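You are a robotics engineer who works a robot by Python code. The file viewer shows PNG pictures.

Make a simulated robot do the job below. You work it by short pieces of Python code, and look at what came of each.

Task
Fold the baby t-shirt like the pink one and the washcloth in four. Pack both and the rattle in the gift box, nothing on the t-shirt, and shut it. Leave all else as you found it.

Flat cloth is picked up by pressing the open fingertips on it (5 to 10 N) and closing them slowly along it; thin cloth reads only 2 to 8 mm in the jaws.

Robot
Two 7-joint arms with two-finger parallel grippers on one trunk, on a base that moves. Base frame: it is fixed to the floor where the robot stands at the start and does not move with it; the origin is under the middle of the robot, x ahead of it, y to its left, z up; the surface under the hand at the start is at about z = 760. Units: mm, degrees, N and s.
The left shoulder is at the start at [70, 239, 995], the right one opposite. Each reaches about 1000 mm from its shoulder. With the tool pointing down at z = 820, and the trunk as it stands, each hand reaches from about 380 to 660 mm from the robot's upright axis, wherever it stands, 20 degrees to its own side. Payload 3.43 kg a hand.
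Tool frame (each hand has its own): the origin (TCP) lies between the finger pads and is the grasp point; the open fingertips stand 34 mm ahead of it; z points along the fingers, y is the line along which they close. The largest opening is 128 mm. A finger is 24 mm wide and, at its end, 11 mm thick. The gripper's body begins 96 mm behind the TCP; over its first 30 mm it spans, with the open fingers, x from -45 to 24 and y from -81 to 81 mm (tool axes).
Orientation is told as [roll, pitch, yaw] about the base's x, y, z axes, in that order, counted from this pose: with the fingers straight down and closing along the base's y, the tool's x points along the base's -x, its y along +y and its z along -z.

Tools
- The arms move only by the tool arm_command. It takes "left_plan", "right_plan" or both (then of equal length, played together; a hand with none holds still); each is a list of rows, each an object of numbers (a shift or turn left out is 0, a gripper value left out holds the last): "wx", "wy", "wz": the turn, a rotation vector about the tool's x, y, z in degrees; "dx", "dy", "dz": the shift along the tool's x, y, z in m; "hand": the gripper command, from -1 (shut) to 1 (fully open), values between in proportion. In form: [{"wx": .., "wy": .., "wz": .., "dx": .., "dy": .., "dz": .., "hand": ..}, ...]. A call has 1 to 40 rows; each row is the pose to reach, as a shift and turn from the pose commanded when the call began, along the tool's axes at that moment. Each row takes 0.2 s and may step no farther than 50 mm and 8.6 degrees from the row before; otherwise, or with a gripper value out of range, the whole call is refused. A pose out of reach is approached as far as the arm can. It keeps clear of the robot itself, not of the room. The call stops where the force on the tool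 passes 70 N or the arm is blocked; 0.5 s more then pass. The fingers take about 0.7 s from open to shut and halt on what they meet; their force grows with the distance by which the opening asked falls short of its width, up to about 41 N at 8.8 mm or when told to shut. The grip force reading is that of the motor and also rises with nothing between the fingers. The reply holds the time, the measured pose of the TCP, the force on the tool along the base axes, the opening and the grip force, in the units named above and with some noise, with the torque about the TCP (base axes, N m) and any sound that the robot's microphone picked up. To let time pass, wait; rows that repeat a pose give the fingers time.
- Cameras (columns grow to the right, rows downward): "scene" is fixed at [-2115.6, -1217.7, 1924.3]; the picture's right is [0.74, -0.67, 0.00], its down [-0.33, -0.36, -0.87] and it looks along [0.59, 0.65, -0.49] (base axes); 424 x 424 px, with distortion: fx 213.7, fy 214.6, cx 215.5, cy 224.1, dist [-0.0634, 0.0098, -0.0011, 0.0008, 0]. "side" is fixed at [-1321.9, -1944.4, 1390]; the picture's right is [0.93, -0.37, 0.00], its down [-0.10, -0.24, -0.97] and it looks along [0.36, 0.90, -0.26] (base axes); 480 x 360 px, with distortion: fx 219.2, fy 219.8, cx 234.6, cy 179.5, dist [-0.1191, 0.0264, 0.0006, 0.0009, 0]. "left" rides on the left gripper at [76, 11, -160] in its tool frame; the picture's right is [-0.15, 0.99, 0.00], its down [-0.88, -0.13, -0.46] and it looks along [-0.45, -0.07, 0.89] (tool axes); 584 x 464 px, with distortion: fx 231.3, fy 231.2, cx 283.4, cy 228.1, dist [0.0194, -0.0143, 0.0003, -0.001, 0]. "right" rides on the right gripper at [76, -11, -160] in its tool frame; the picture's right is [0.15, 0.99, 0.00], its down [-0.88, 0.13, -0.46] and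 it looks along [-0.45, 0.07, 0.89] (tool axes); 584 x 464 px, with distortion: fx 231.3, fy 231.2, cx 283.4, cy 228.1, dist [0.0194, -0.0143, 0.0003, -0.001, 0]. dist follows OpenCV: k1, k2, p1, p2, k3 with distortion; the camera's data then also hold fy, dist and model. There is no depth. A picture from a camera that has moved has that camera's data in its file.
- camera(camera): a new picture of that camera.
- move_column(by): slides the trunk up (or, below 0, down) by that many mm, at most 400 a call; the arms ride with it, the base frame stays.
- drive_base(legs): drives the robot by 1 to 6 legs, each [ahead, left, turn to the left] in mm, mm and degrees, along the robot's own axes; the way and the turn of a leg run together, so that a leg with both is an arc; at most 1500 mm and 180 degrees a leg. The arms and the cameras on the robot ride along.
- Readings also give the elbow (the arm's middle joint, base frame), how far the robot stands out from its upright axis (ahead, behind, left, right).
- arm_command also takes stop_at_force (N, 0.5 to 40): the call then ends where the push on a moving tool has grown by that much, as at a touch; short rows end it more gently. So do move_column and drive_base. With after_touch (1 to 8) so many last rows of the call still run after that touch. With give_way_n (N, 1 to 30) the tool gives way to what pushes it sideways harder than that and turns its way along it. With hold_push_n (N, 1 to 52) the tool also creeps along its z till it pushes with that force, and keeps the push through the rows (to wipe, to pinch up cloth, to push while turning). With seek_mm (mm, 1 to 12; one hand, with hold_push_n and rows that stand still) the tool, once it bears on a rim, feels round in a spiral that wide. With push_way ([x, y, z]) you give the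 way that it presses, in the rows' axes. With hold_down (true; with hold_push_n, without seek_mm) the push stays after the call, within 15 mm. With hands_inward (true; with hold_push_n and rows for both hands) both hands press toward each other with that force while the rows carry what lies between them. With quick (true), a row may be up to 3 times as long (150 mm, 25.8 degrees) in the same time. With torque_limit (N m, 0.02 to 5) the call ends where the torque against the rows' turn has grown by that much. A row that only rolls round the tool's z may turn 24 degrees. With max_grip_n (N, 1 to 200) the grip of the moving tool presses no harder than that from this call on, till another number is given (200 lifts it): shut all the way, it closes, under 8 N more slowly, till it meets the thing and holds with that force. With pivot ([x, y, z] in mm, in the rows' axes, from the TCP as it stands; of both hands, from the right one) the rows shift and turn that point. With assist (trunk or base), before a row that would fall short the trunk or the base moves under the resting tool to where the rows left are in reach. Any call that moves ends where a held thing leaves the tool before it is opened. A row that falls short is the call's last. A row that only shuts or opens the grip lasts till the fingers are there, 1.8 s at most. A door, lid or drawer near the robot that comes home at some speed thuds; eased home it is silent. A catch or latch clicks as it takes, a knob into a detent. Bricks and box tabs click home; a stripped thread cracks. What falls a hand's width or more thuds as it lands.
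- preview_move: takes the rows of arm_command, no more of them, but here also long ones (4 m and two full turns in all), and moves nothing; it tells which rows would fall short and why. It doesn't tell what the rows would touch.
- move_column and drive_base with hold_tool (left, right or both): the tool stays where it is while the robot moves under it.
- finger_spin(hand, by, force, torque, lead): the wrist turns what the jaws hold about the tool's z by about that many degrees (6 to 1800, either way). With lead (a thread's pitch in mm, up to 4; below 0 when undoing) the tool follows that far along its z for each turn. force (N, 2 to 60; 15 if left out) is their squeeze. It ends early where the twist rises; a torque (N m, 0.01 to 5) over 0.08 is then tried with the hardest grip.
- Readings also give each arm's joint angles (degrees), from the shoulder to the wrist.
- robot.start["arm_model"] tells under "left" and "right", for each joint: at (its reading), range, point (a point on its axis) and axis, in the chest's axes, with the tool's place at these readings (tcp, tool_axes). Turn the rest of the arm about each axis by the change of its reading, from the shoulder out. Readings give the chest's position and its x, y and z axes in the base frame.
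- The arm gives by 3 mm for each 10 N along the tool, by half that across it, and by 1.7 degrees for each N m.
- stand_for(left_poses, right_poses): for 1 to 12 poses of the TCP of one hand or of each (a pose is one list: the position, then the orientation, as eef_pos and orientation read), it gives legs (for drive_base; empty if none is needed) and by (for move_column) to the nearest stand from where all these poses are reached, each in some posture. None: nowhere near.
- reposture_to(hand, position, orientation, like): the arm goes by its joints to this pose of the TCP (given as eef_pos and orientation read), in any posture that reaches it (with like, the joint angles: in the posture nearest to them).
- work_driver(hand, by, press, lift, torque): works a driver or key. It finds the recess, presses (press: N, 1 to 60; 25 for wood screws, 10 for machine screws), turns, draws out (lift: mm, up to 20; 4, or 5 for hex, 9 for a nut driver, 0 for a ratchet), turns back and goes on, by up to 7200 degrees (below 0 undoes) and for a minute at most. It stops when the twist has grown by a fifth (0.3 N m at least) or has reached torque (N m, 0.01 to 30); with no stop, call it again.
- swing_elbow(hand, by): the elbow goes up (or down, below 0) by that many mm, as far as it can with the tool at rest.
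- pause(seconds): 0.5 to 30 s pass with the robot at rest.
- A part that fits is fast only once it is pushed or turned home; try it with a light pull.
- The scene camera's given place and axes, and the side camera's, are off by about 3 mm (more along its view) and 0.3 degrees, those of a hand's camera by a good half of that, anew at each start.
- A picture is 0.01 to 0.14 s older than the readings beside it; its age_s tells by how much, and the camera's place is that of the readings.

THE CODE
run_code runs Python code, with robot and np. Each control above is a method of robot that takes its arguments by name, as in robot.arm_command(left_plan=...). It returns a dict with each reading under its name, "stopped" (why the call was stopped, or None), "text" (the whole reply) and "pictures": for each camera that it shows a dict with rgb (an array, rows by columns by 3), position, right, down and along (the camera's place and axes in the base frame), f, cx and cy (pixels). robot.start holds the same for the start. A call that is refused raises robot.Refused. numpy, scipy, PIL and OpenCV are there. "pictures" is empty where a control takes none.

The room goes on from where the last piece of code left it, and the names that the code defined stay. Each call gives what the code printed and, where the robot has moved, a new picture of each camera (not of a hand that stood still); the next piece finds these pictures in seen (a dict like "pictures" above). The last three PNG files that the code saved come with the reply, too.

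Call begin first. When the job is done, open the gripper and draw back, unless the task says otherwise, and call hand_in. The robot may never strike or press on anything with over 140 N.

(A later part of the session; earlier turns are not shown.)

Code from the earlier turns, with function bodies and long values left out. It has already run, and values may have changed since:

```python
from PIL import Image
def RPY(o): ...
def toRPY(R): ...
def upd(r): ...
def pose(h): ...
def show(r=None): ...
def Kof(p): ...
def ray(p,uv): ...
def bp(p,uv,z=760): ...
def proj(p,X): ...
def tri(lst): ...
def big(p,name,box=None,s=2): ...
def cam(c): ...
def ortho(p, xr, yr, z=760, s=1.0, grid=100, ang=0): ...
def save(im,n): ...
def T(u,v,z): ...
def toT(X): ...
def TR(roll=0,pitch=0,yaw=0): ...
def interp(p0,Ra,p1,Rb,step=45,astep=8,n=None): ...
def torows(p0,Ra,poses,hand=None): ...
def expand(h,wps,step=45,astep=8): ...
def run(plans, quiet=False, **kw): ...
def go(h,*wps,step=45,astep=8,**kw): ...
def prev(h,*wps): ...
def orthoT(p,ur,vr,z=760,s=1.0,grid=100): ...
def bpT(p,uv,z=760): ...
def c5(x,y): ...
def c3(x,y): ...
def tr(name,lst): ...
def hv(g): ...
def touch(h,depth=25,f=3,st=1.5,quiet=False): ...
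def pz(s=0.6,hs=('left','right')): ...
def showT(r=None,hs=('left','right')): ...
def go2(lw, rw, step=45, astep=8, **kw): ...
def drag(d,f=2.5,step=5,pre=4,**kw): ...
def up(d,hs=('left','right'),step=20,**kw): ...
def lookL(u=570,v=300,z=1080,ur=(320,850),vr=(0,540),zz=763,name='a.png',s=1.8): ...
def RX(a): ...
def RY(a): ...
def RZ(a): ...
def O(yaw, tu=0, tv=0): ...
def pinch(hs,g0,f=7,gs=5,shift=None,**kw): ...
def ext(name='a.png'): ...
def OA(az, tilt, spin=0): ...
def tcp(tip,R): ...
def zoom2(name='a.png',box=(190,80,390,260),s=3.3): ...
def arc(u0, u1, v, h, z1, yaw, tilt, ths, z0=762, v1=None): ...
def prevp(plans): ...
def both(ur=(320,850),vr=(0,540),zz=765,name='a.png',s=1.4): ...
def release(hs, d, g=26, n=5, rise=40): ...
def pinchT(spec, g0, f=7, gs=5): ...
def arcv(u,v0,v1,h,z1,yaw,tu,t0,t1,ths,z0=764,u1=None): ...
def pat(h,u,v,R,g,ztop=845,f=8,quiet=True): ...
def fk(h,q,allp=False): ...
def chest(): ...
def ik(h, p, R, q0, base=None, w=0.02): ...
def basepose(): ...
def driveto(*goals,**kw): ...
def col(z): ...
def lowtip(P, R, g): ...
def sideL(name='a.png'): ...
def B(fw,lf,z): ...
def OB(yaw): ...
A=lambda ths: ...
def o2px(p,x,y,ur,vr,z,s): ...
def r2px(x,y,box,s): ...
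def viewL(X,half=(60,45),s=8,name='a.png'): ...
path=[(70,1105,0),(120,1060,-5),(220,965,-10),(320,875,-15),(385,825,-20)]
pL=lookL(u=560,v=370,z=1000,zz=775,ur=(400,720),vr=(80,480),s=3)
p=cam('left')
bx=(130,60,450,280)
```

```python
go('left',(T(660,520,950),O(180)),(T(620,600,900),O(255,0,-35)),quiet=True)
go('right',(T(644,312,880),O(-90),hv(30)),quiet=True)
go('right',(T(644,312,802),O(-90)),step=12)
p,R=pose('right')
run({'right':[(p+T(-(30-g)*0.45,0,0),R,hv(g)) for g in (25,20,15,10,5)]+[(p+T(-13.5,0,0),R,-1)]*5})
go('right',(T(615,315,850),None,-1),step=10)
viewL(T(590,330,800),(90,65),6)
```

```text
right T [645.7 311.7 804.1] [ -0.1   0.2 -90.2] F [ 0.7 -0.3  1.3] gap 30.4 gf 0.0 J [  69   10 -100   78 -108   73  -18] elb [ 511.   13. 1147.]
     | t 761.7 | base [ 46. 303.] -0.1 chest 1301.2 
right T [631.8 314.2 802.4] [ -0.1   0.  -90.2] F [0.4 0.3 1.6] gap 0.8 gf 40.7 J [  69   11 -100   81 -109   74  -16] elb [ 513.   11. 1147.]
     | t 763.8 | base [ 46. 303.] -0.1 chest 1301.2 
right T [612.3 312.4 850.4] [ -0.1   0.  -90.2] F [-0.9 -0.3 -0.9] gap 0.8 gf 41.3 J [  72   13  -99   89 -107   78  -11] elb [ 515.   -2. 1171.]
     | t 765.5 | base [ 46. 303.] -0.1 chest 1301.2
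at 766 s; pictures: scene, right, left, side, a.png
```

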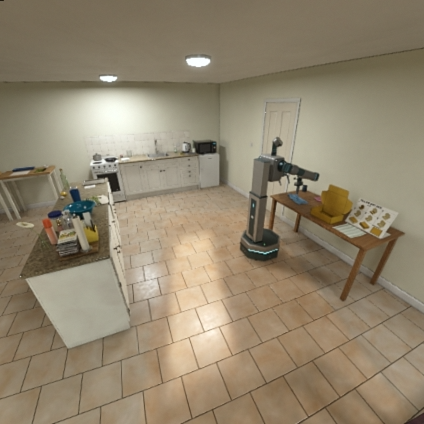

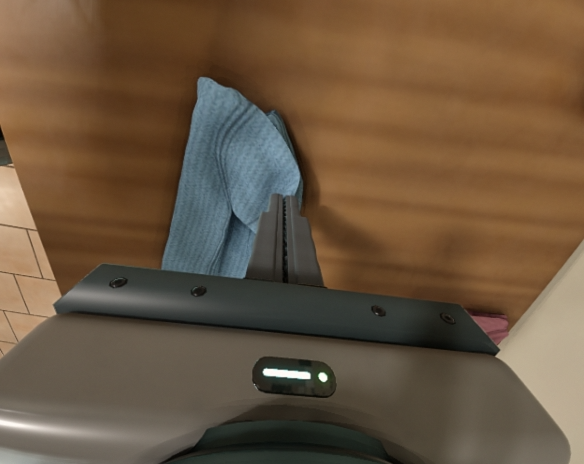

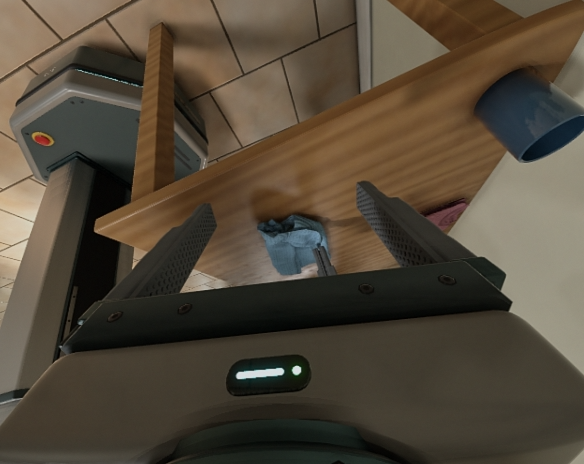

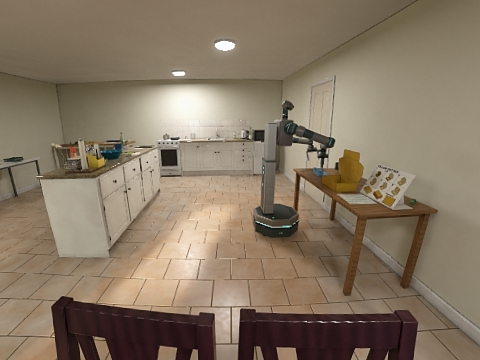

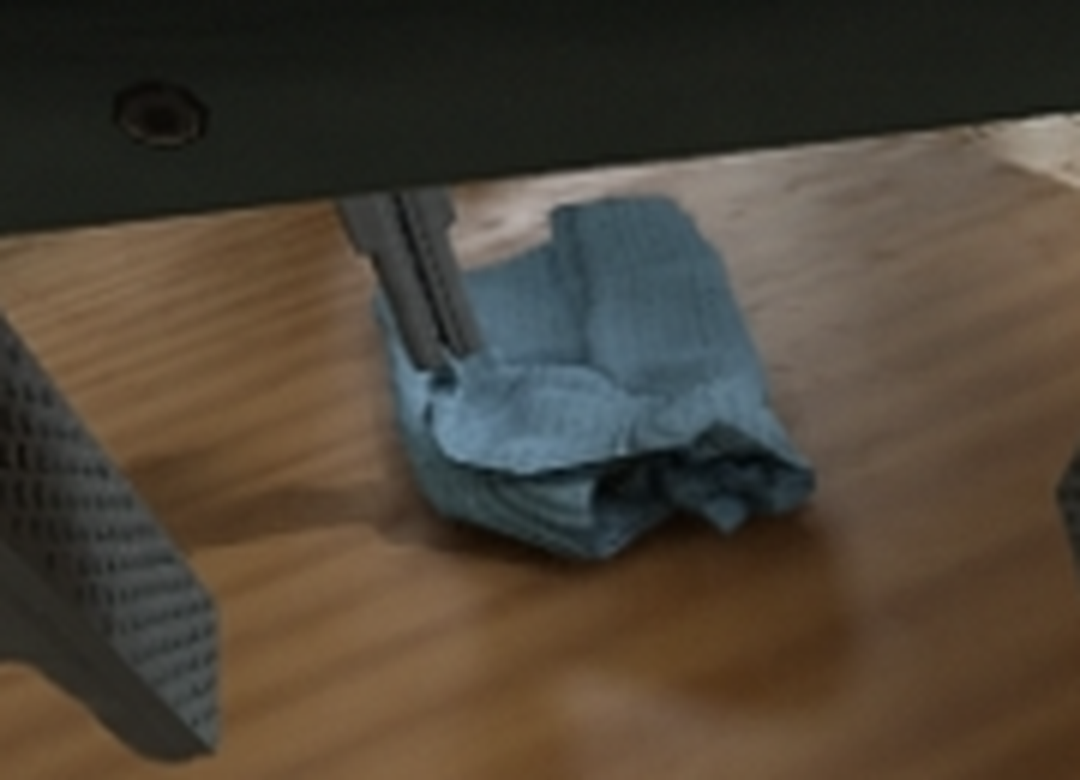

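```python
go('right',(T(580,320,895),None),(T(520,330,915),None),(T(460,340,895),None),(T(405,345,840),None),(T(380,345,803),None),step=15)
release(['right'],T(-15,0,0),g=26)
go('right',(T(420,250,950),O(-90)),(T(480,60,1000),O(-90)),quiet=True)
go('left',(T(620,560,1000),O(180)),quiet=True)
pL=lookL(u=540,v=370,z=1000,zz=775,ur=(340,700),vr=(130,480),s=2.8)
```

```text
right T [381.7 345.4 802.2] [ -0.1   0.  -90.2] F [ 0.  -0.4  1.2] gap 0.8 gf 40.7 J [  62    9 -108  116 -125   84   24] elb [ 486.   27. 1098.]
     | t 773.3 | base [ 46. 303.] -0.1 chest 1304.1 
right T [364.1 343.6 842. ] [ -0.1   0.3 -90.1] F [ 0.1 -0.4  0.1] gap 26.1 gf 0.0 J [  64    8 -107  122 -122   87   29] elb [ 494.   33. 1110.]
     | t 776.5 | base [ 46. 303.] -0.1 chest 1304.9
at 785 s; pictures: scene, right, left, side, a.png
```

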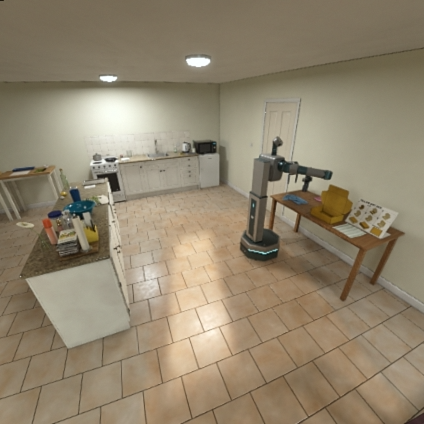

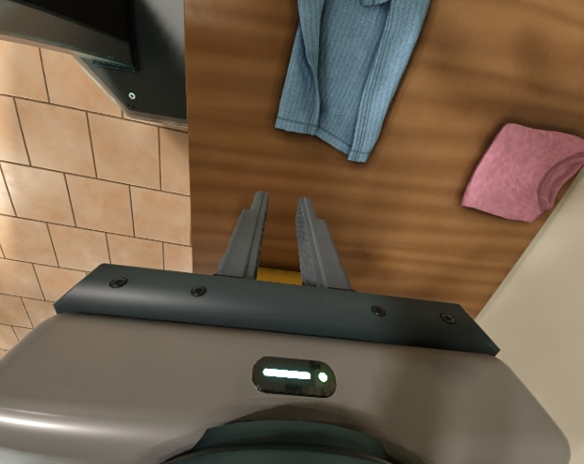

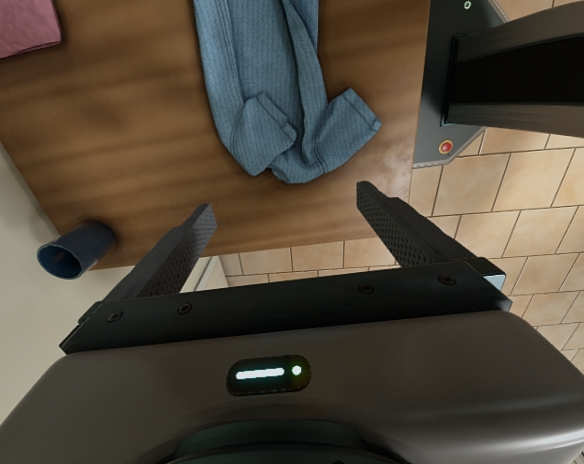

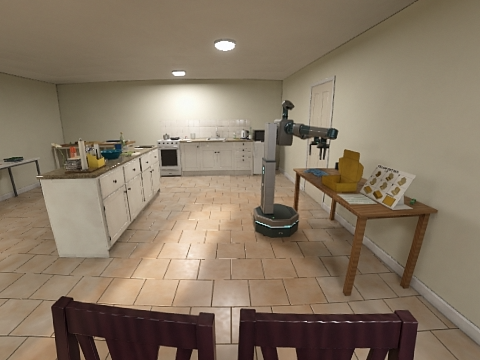

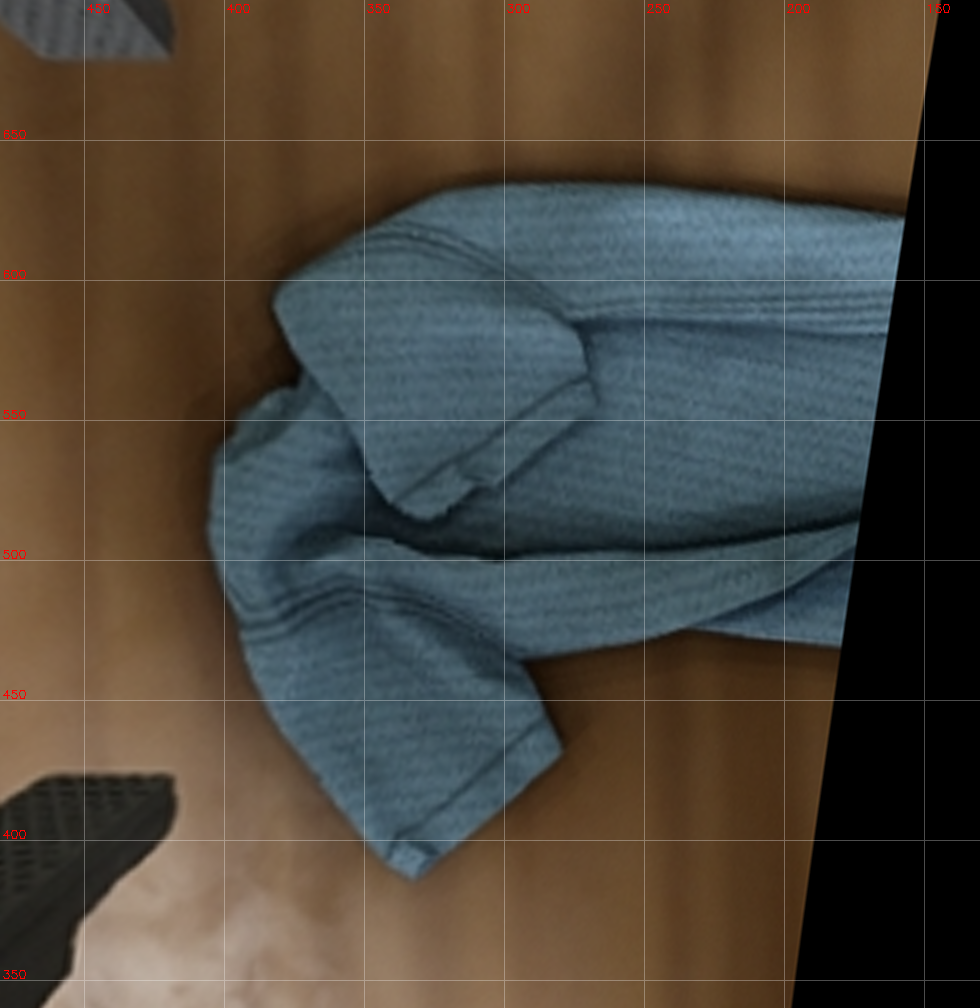

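```python
go('left',(T(540,440,880),O(90,0,-25)),quiet=True)
p=cam('left')
go('right',(T(500,200,930),O(-20),1),(T(500,270,860),OA(25,30)),quiet=False) if False else None
go('left',(T(560,330,860),O(90,-25,0)))
p=cam('left');big(p,'b.png',(150,80,420,280),4.5)
```

```text
left T [558.8 332.  861.4] [24.8 -0.2 90.3] F [-0.4  0.6  0.1] gap 127.9 gf 0.2 J [ 63  16 -84  82 -93  95 -23] elb [ 494.  626. 1119.]
     | t 788.4 | base [ 46. 303.] 0.0 chest 1304.9
at 788 s; pictures: scene, left, side, b.png
```

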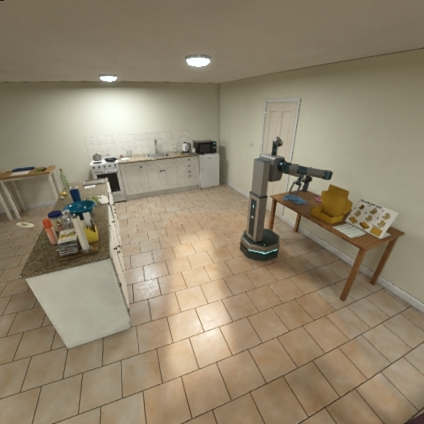

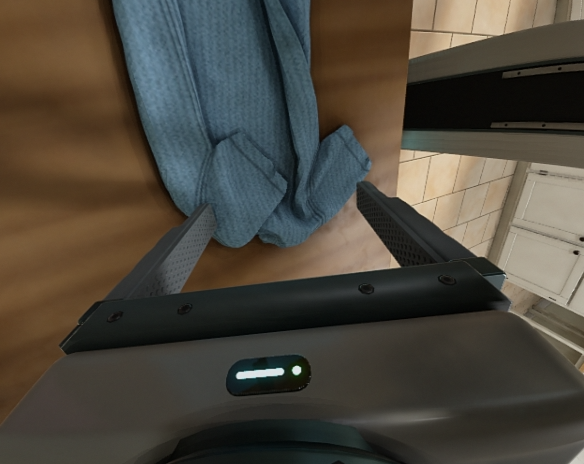

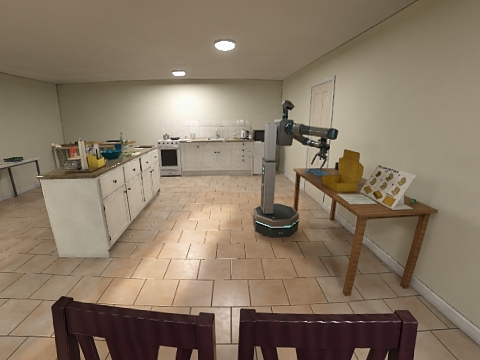

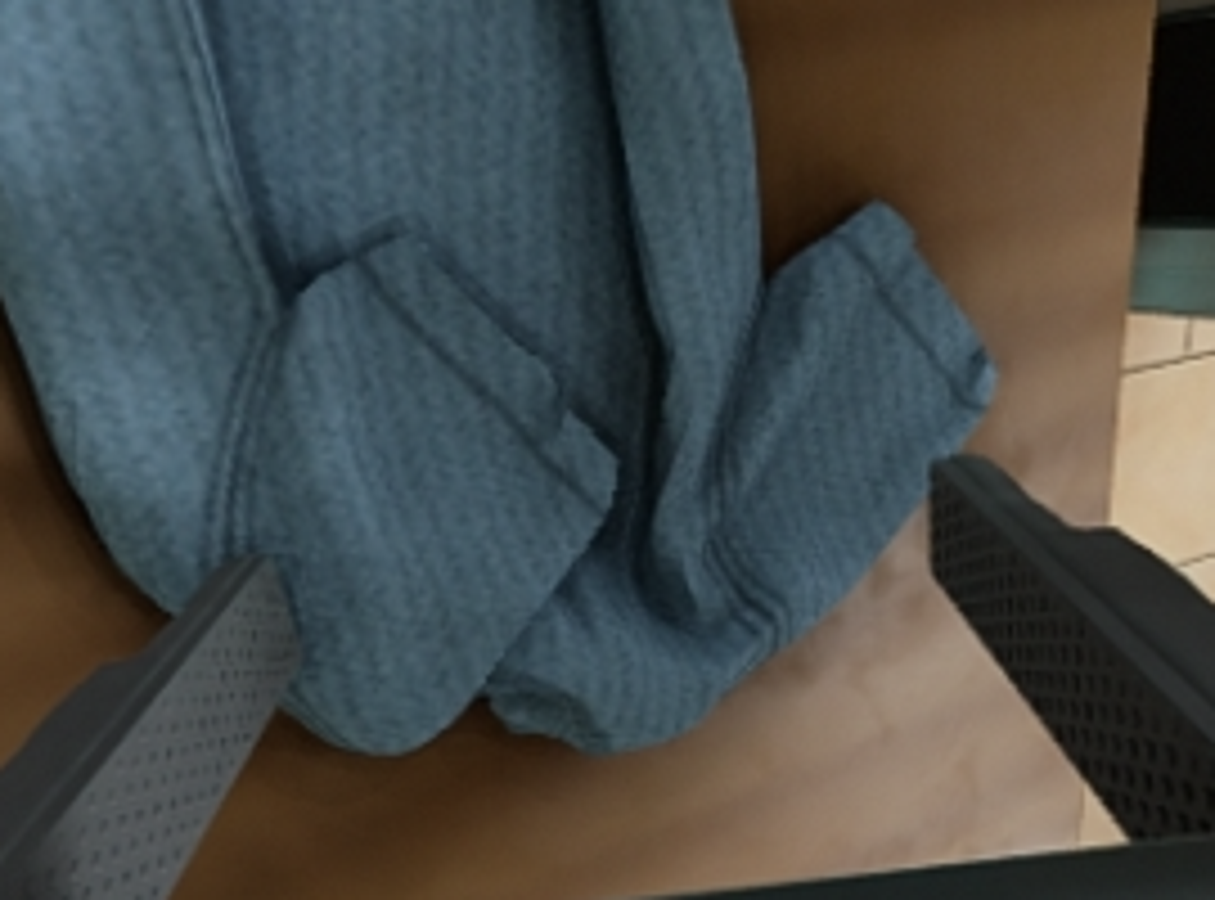

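```python
def b2px(x,y,box,s): return np.array([box[0]+(x+.5)/s-.5,box[1]+(y+.5)/s-.5])
oo=lambda x,y:o2px(pL,x,y,(340,700),(130,480),775,2.8)
bb=lambda x,y:b2px(x,y,(150,80),4.5)
tr('tip',[(pL,oo(432,519)),(p,bb(617,460))])
tr('cuff low',[(pL,oo(597,403)),(p,bb(410,230))])
tr('cuff notch',[(pL,oo(475,487)),(p,bb(568,410))])
tr('near shoulder',[(pL,oo(243,628)),(p,bb(780,635))])
tr('near tip',[(pL,oo(412,878)),(p,bb(997,378))])
tr('ridge',[(pL,oo(497,562)),(p,bb(665,350))])
```

```text
tip [514.9 326.3 774.6] [array([-0.1,  0.4]), array([ 0.2, -0.5])]
cuff low [555.9 266.9 777.1] [array([-0.,  0.]), array([-0., -0.])]
cuff notch [526.4 310.9 775.9] [array([-0.1,  0.4]), array([ 0.2, -0.6])]
near shoulder [474.8 390.2 778.1] [array([ 0.7, -1.5]), array([-0.6,  1.8])]
near tip [382.9 335.  764.1] [array([-0.3,  0.8]), array([ 0.3, -0.8])]
ridge [499.5 302.7 776.5] [array([-0. ,  0.2]), array([ 0. , -0.2])]
at 788 s; pictures: none, as the robot has not moved
```

```python
n=T(0.82,0.57,0)
go('left',(T(532,313,870),O(125),hv(30)),quiet=True)
go('left',(T(532,313,802),O(125)),step=12)
p,R=pose('left')
run({'left':[(p+n*(30-g)*0.45,R,hv(g)) for g in (25,20,15,10,5)]+[(p+n*13.5,R,-1)]*5})
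go('left',(T(560,325,860),None,-1),step=10)
big(cam('left'),'a.png',(150,80,420,280),4)
```

```text
left T [532.5 314.1 800.8] [  0.    0.1 125. ] F [-0.1  0.1 -0.6] gap 30.0 gf 0.1 J [  57   18  -90  101 -123   86   29] elb [ 465.  646. 1076.]
     | t 792.0 | base [ 46. 303.] -0.1 chest 1304.9 
left T [542.4 321.6 803.2] [  0.   -0.1 124.8] F [-0.4 -1.   0.7] gap 2.1 gf 41.3 J [  58   19  -89  100 -122   86   27] elb [ 465.  650. 1085.]
     | t 794.0 | base [ 46. 303.] -0.1 chest 1304.8 
left T [561.1 324.3 859.2] [ -0.1   0.1 124.9] F [-0.9 -0.3 -0.1] gap 2.1 gf 41.1 J [  62   20  -86  103 -117   90   27] elb [ 483.  653. 1111.]
     | t 795.7 | base [ 46. 303.] -0.1 chest 1304.8
at 796 s; pictures: scene, left, side, a.png
```

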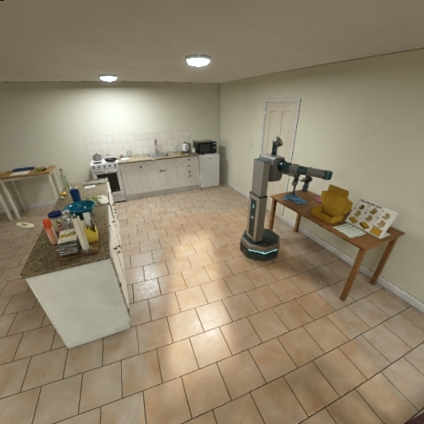

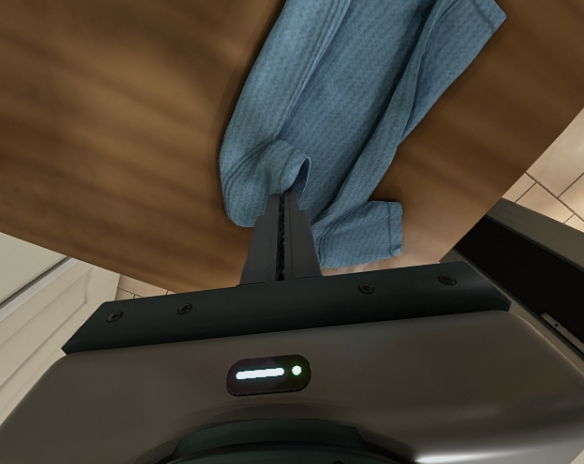

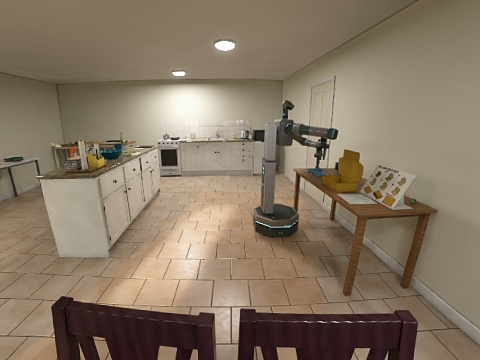

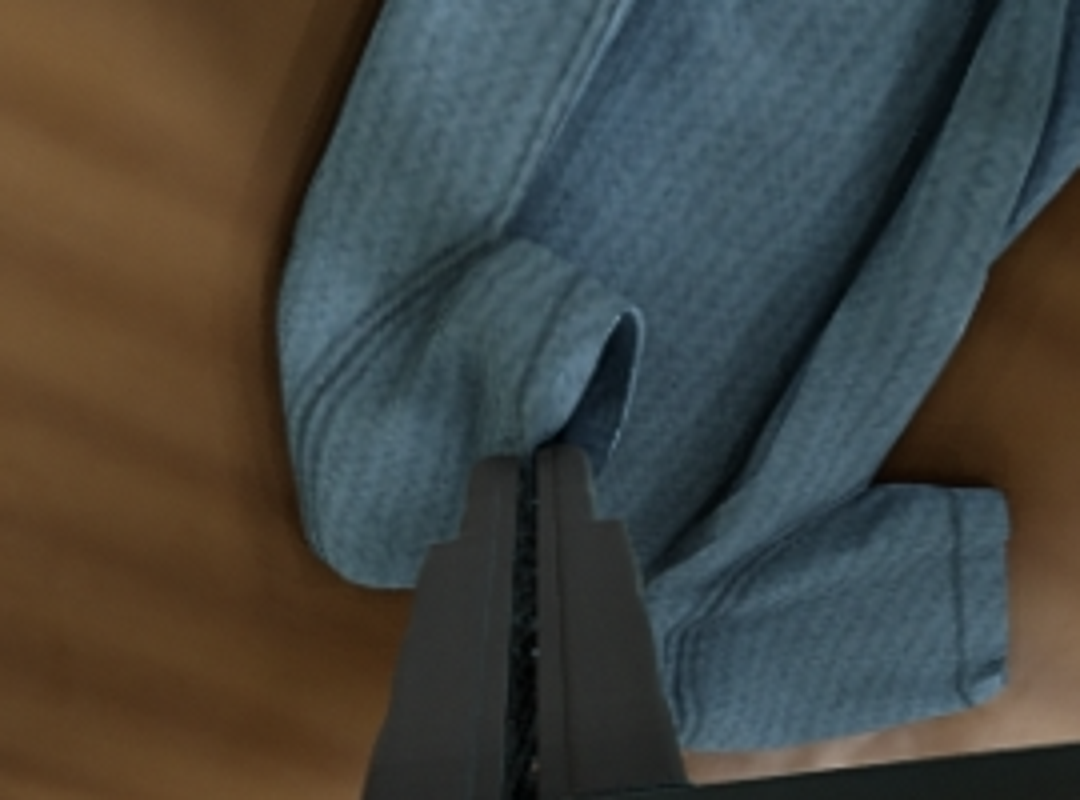

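```python
go('left',(T(600,340,900),O(110),-1),(T(660,350,905),O(90)),step=15,quiet=True)
go('right',(T(430,200,930),O(-20),-1),(T(400,338,850),O(0)),(T(400,338,812),O(0)),quiet=True)
touch('right',22)
p,R=pose('right'); run({'right':[(p,R)]*6},hold_push_n=5,hold_down=True,quiet=True)
go('left',(T(720,360,870),O(80)),(T(765,365,825),O(70)),(T(778,367,803),O(70)),step=10)
release(['left'],T(15,0,0),g=26)
up(50,hs=['right'],quiet=True)
go('right',(T(420,250,950),O(-30)),(T(480,60,1000),O(-90)),quiet=True)
pL=lookL(u=580,v=340)
```

```text
right T [399.7 338.  796.9] [0.  0.  0.1] F [ 0.3 -0.3  1.5] gap 0.0 gf 30.2 J [  68    8 -114  114 -122   76  -65] elb [ 503.   31. 1130.]
    stopped in row 14 (right hand): the force on the tool changed by as much as was asked; the commanded pose now  | t 805.0 | base [ 46. 303.] -0.1 chest 1304.6 
left T [778.8 365.9 803. ] [-0.1  0.  70.1] F [-1.1 -0.7  1.4] gap 2.1 gf 41.1 J [  68    6  -89   46 -106   74  -68] elb [ 513.  553. 1142.]
     | t 810.4 | base [ 46. 303.] -0.1 chest 1304.7 
left T [798.4 365.1 842.9] [ 0.1 -0.1 70.1] F [ 0.6 -0.3  0. ] gap 25.7 gf 0.1 J [  71    5  -88   44 -104   77  -70] elb [ 521.  551. 1166.]
     | t 814.0 | base [ 46. 303.] -0.1 chest 1304.6
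at 821 s; pictures: scene, right, left, side, a.png
```

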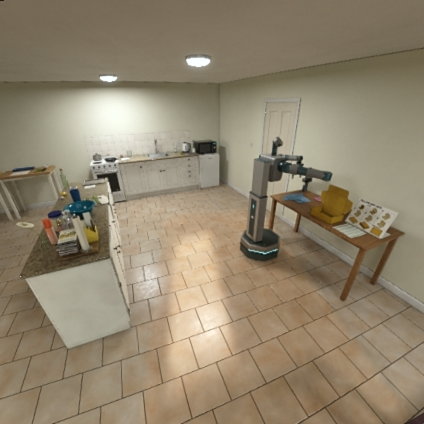

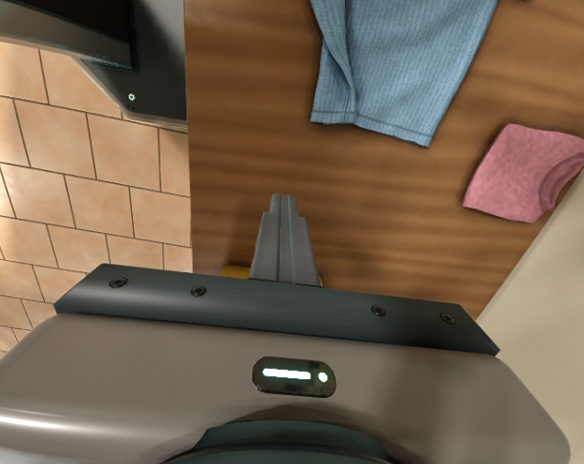

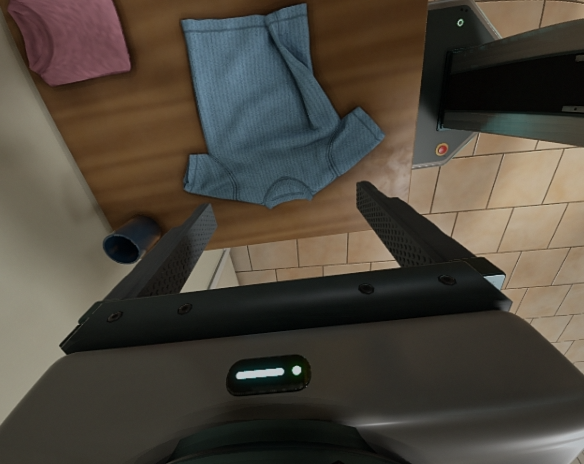

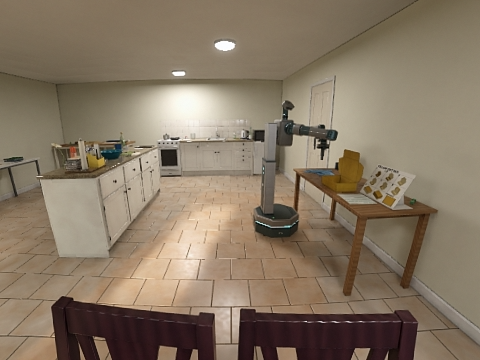

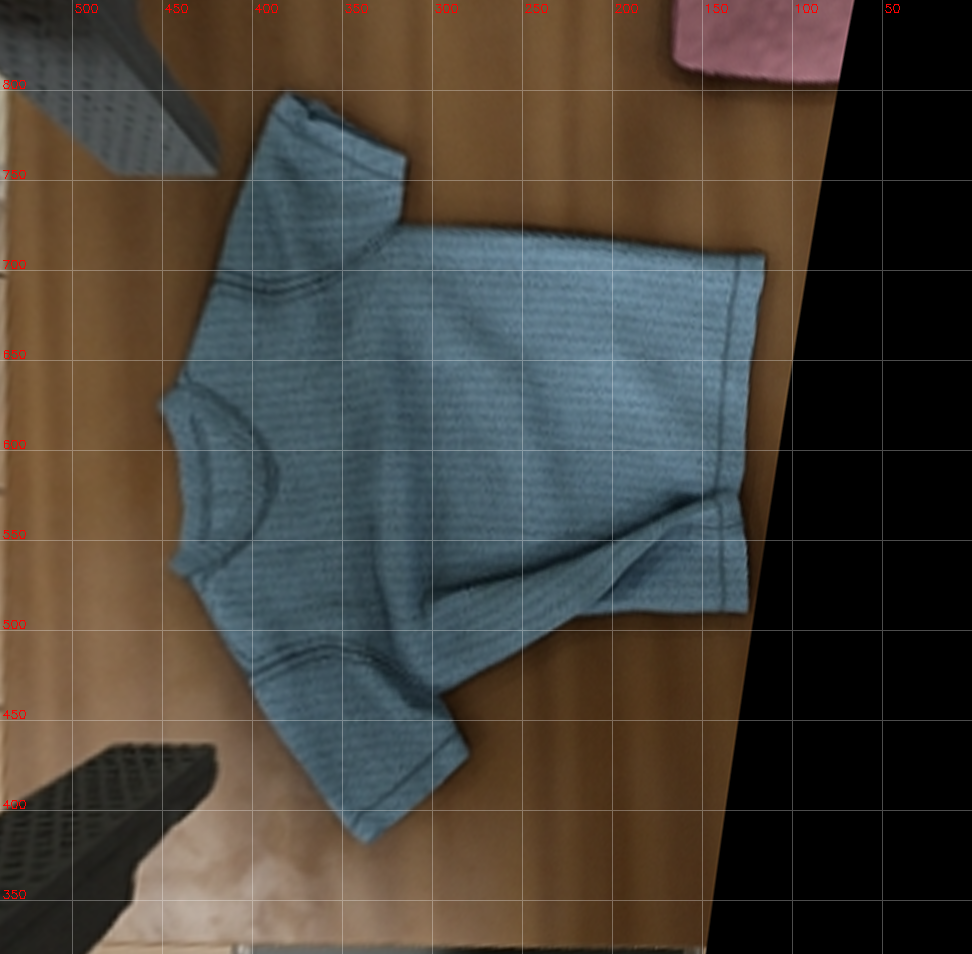

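```python
go('left',(T(705,409,880),O(180),hv(34)),(T(705,409,815),None),quiet=True)
go('right',(T(460,200,950),O(-20),hv(38)),(T(469,390,860),O(0)),(T(469,390,815),None),quiet=True)
touch('left',24); touch('right',24)
pinch(['left','right'],34,shift={'left':T(0,-12,0),'right':T(0,-12,0)})
go2([(T(705,395,830),None,-1),(T(698,340,950),),(T(690,250,1050),),(T(688,150,1130),),(T(688,80,1130),)],[(T(469,382,830),None,-1),(T(459,335,950),),(T(450,250,1050),),(T(447,150,1130),),(T(447,80,1130),)],step=25)
pz(1.0)
ext()
```

```text
left T [707.5 409.6 797.2] [  0.3   0.1 180. ] F [0.5 0.6 1.5] gap 34.4 gf 0.0 J [  62   20  -83   72 -115   79   53] elb [ 477.  656. 1112.]
    stopped in row 15 (left hand): the force on the tool changed by as much as was asked; the commanded pose now l | t 832.9 | base [ 46. 303.] -0.1 chest 1304.3 
right T [470.3 390.2 797. ] [ 0.   0.1 -0.1] F [-0.1  1.   1.6] gap 38.0 gf 0.1 J [  68    3 -109   99 -116   75  -77] elb [ 509.   72. 1136.]
    stopped in row 16 (right hand): the force on the tool changed by as much as was asked; the commanded pose now  | t 836.6 | base [ 46. 303.] -0.1 chest 1304.4 
left T [708.9 398.3 795.8] [   0.4    0.1 -179.9] F [-2.   2.4  7.2] gap 2.8 gf 41.2 J [  62   18  -83   71 -115   79   53] elb [ 485.  643. 1114.]
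right T [470.6 380.5 796.7] [ 0.1  0.  -0.1] F [0.9 1.5 6.8] gap 3.0 gf 41.2 J [  68    4 -109  100 -116   75  -77] elb [ 508.   58. 1136.]
     | t 840.2 | base [ 46. 303.] -0.1 chest 1304.5 
left T [ 684.7   76.2 1126.5] [  0.1   0.3 180. ] F [-0.9  0.6 -0.9] gap 2.8 gf 41.4 J [ 91 -20 -77  45 -98  99  65] elb [ 509.  367. 1316.]
right T [ 447.5   77.6 1125.7] [ 0.1  0.1 -0. ] F [0.8 0.4 0.7] gap 3.0 gf 40.9 J [ 99  52 -87 140 -79  92 -92] elb [ 397. -255. 1347.]
     | t 846.4 | base [ 46. 303.] -0.1 chest 1300.6 
left T [ 684.7   76.1 1126.9] [  0.1   0.3 180. ] F [-0.6 -0.6  0.1] gap 2.8 gf 40.5 J [ 91 -20 -77  45 -98  99  65] elb [ 509.  367. 1316.]
right T [ 447.6   77.6 1125.6] [ 0.1  0.1 -0. ] F [1.2 0.7 0.4] gap 3.0 gf 41.2 J [ 99  52 -87 140 -79  92 -92] elb [ 397. -255. 1347.]
     | t 847.4 | base [ 46. 303.] -0.1 chest 1300.6
at 847 s; pictures: scene, right, left, side, a.png
```

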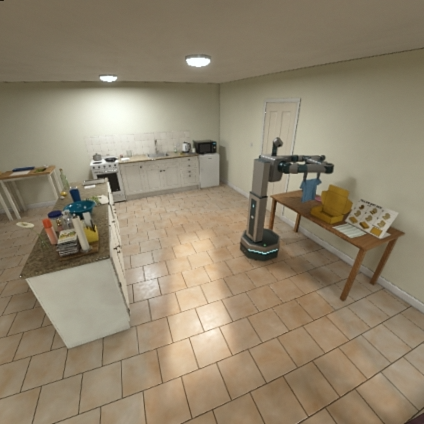

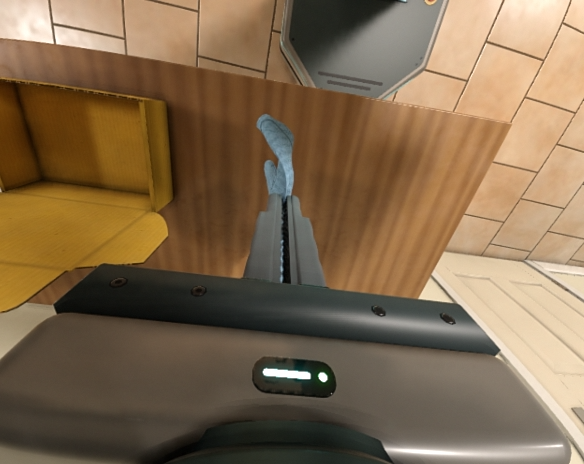

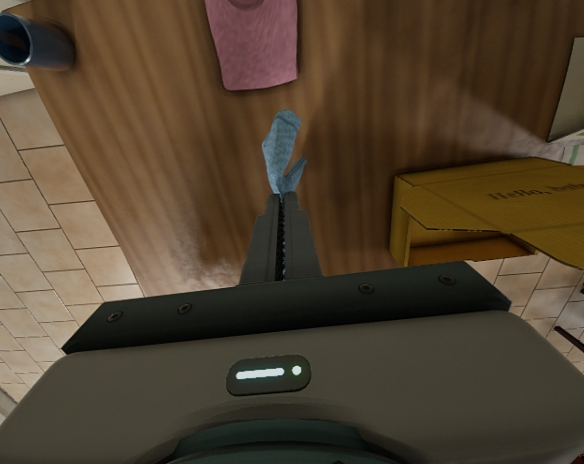

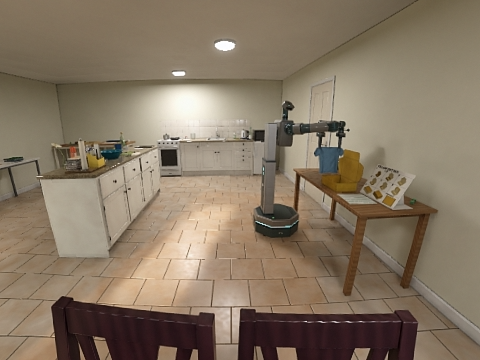

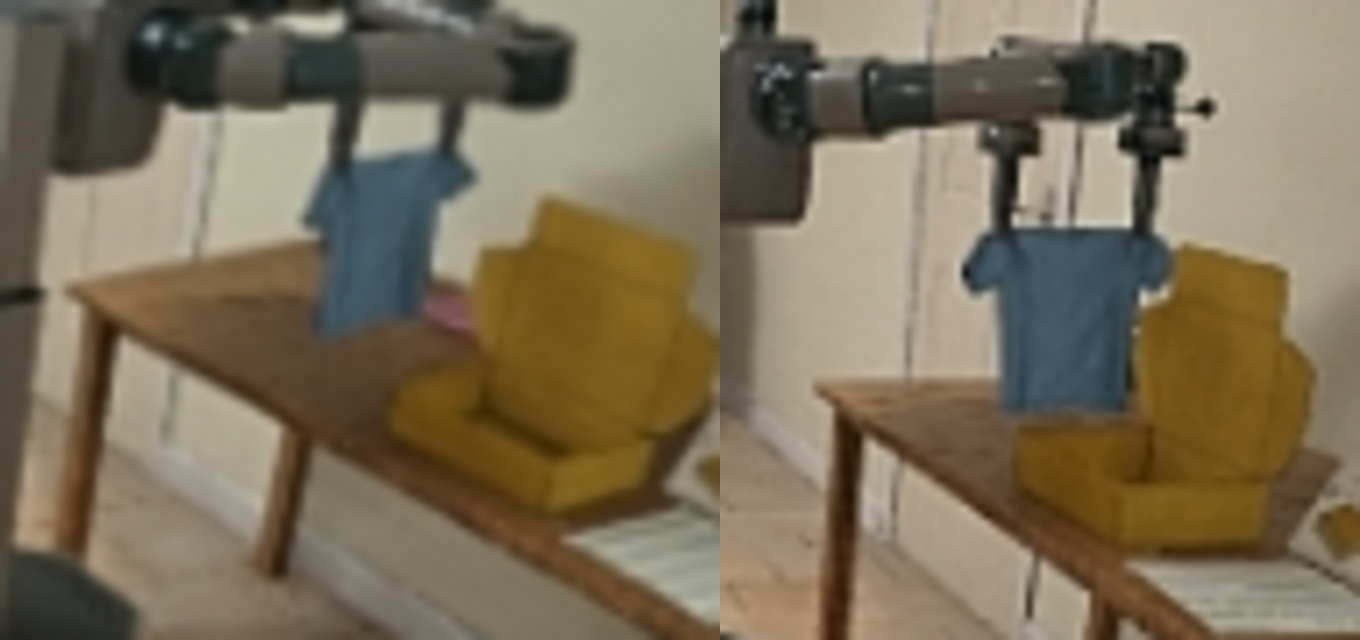

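```python
path=[(80,1120,0),(95,1098,0),(140,1060,-3),(240,965,-10),(340,885,-15),(410,850,-15)]
go2([(T(686,v,z),O(180,0,t)) for v,z,t in path],[(T(447,v,z),O(0,0,t)) for v,z,t in path],step=15)
zoom2(box=(170,80,400,300),s=2.8)
```

```text
left T [685.4 412.  848. ] [ 14.9  -0.2 179.8] F [ 0.2 -0.4 -0.3] gap 2.8 gf 41.2 J [  62   30  -78   85 -105   73   52] elb [ 462.  727. 1123.]
right T [447.2 411.3 851.4] [-14.7   0.1  -0.3] F [-0.4  0.3  0.2] gap 3.0 gf 41.3 J [  73   -8 -108   96 -104   91  -72] elb [ 514.  150. 1168.]
     | t 856.6 | base [ 46. 303.] -0.1 chest 1298.8
at 857 s; pictures: scene, right, left, side, a.png
```

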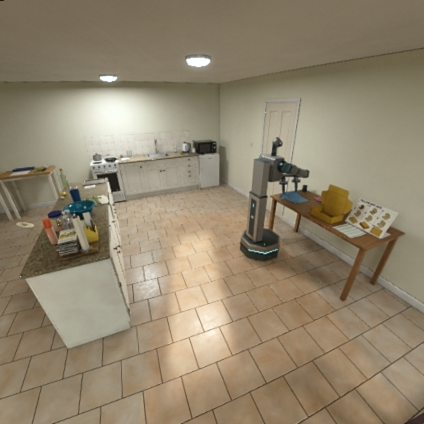

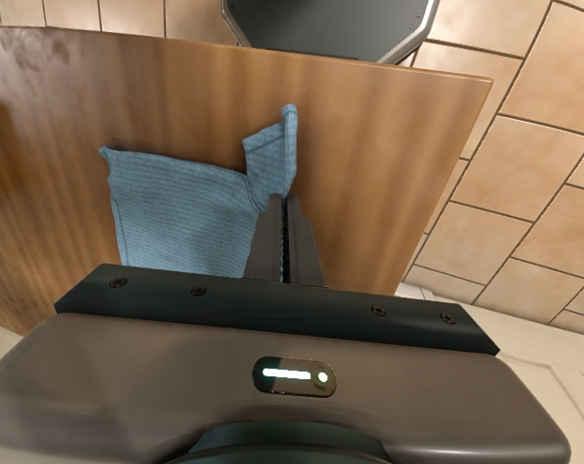

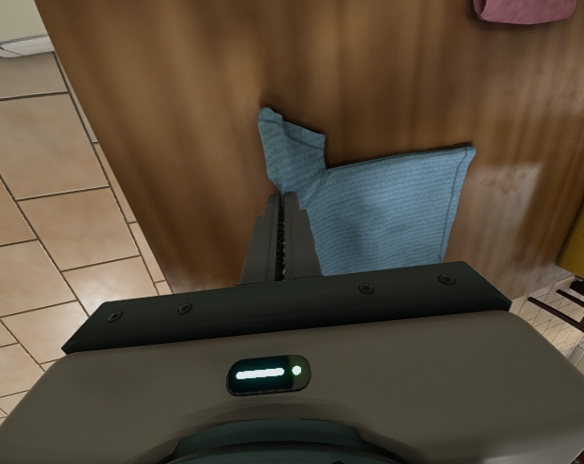

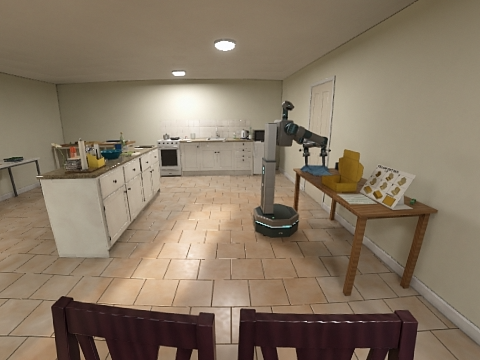

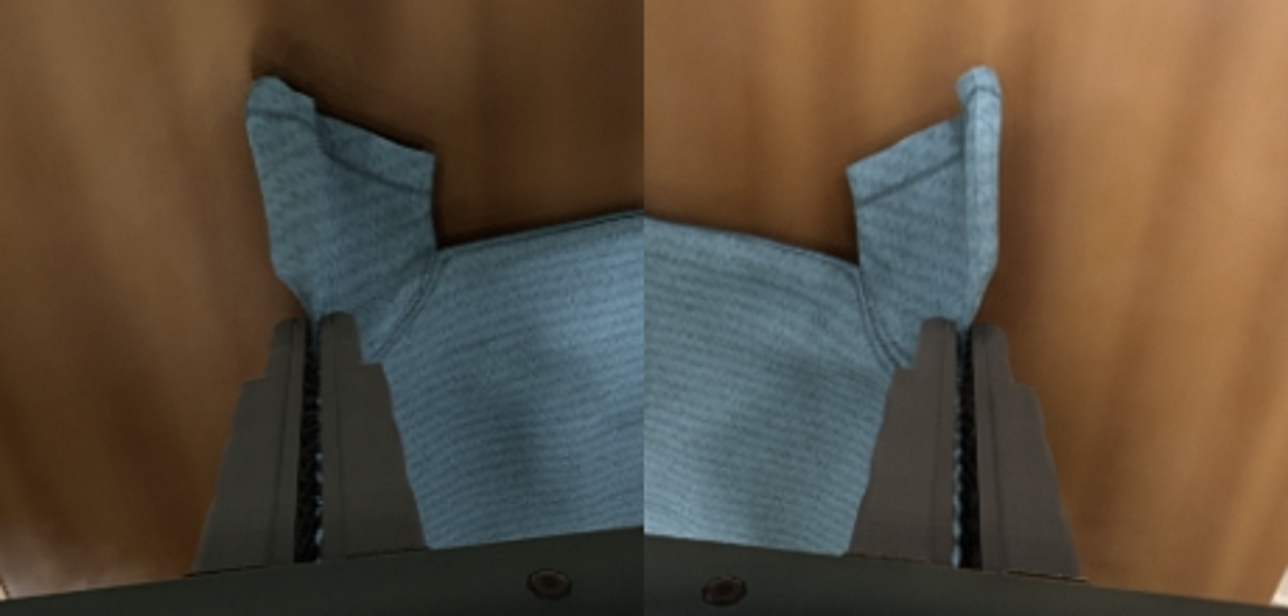

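```python
path=[(440,838,-15),(440,826,-15),(425,815,-15),(405,806,-15),(392,802,-15)]
go2([(T(686,v,z),O(180,0,t)) for v,z,t in path],[(T(447,v,z),O(0,0,t)) for v,z,t in path],step=8)
release(['left','right'],T(0,30,0),g=30)
go2([(T(660,480,950),O(150))],[(T(460,380,950),O(0))],quiet=True)
go('right',(T(480,60,1000),O(-90)),quiet=True)
pL=lookL(v=340)
```

```text
left T [686.5 392.4 804.3] [  15.1    0.1 -179.7] F [-0.  -0.9  2.3] gap 3.0 gf 40.5 J [  59   26  -80   80 -108   70   51] elb [ 462.  701. 1098.]
right T [446.9 392.7 801.5] [-15.3   0.    0.2] F [-0.2  0.3  1. ] gap 3.0 gf 41.2 J [  70   -6 -112   93 -108   88  -74] elb [ 508.  140. 1140.]
     | t 859.9 | base [ 46. 303.] 0.0 chest 1298.9 
left T [686.5 427.7 847.9] [  15.2    0.  -179.7] F [-0.2  0.2 -0.6] gap 30.1 gf 0.0 J [  61   31  -78   85 -105   73   51] elb [ 452.  734. 1120.]
right T [446.3 427.9 845.2] [-15.4   0.1   0.2] F [0.1 0.  0.5] gap 30.1 gf 0.0 J [  73  -10 -108   92 -104   91  -74] elb [ 506.  168. 1163.]
     | t 862.6 | base [ 46. 303.] -0.1 chest 1298.8
at 871 s; pictures: scene, right, left, side, a.png
```

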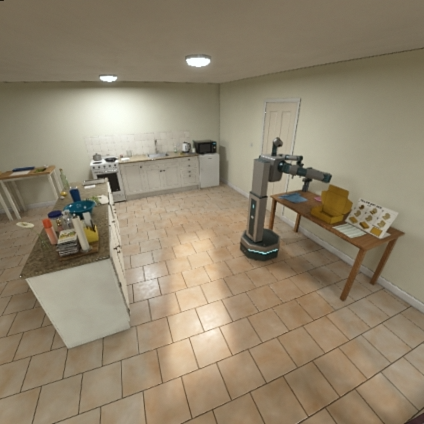

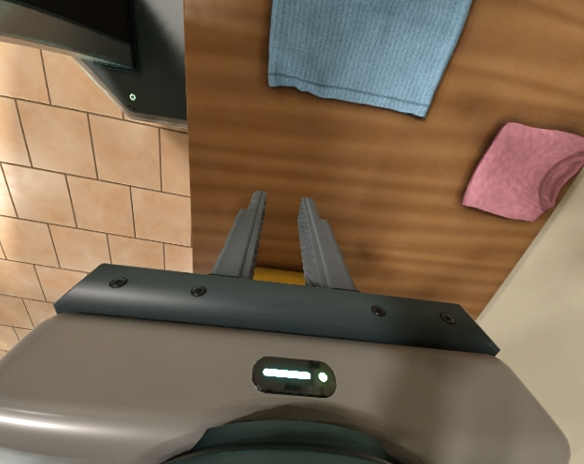

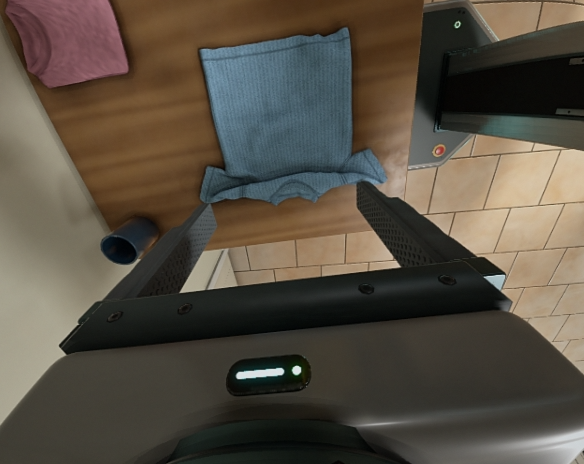

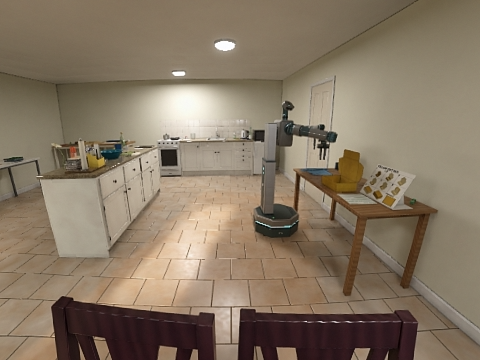

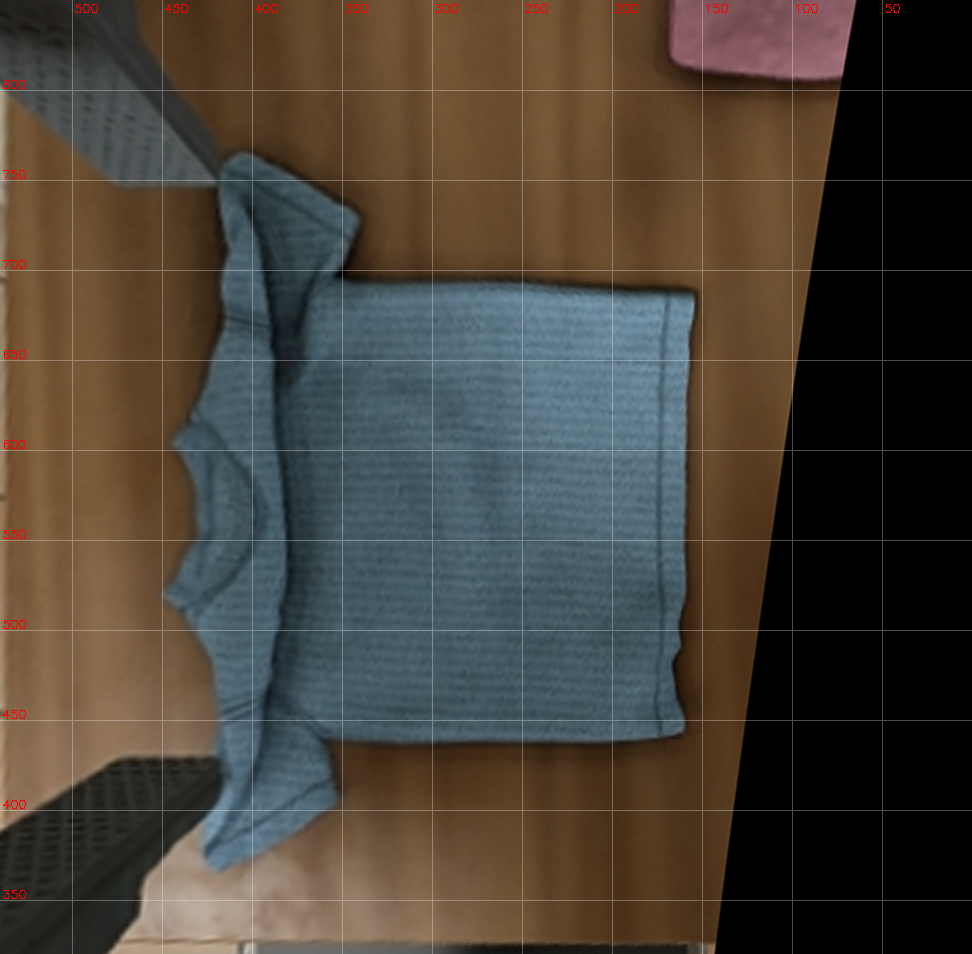

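```python
go2([(T(563,424,900),O(90),hv(76)),(T(563,424,818),)],[(T(563,182,900),O(-90),1),(T(563,182,812),)],quiet=True)
touch('right',22,quiet=True); touch('left',28,quiet=True)
drag({'left':T(0,8,0),'right':T(0,-62,0)})
up(40,quiet=True)
go('right',(T(480,40,1000),O(-90)),quiet=True)
pL=lookL(v=320)
```

```text
left T [561.6 431.4 796. ] [-0.1  0.5 90.1] F [ 0.  -1.8  2.6] gap 75.8 gf 0.0 J [  62   32  -94  104 -118   77  -14] elb [ 448.  743. 1120.]
right T [562.3 120.6 798.9] [  0.    0.  -90.1] F [0.3 2.6 1.4] gap 128.2 gf 0.1 J [  63   38  -96  105 -117   75  -18] elb [ 431. -178. 1138.]
     | t 883.9 | base [ 46. 303.] -0.1 chest 1301.4
at 888 s; pictures: scene, right, left, side, a.png
```

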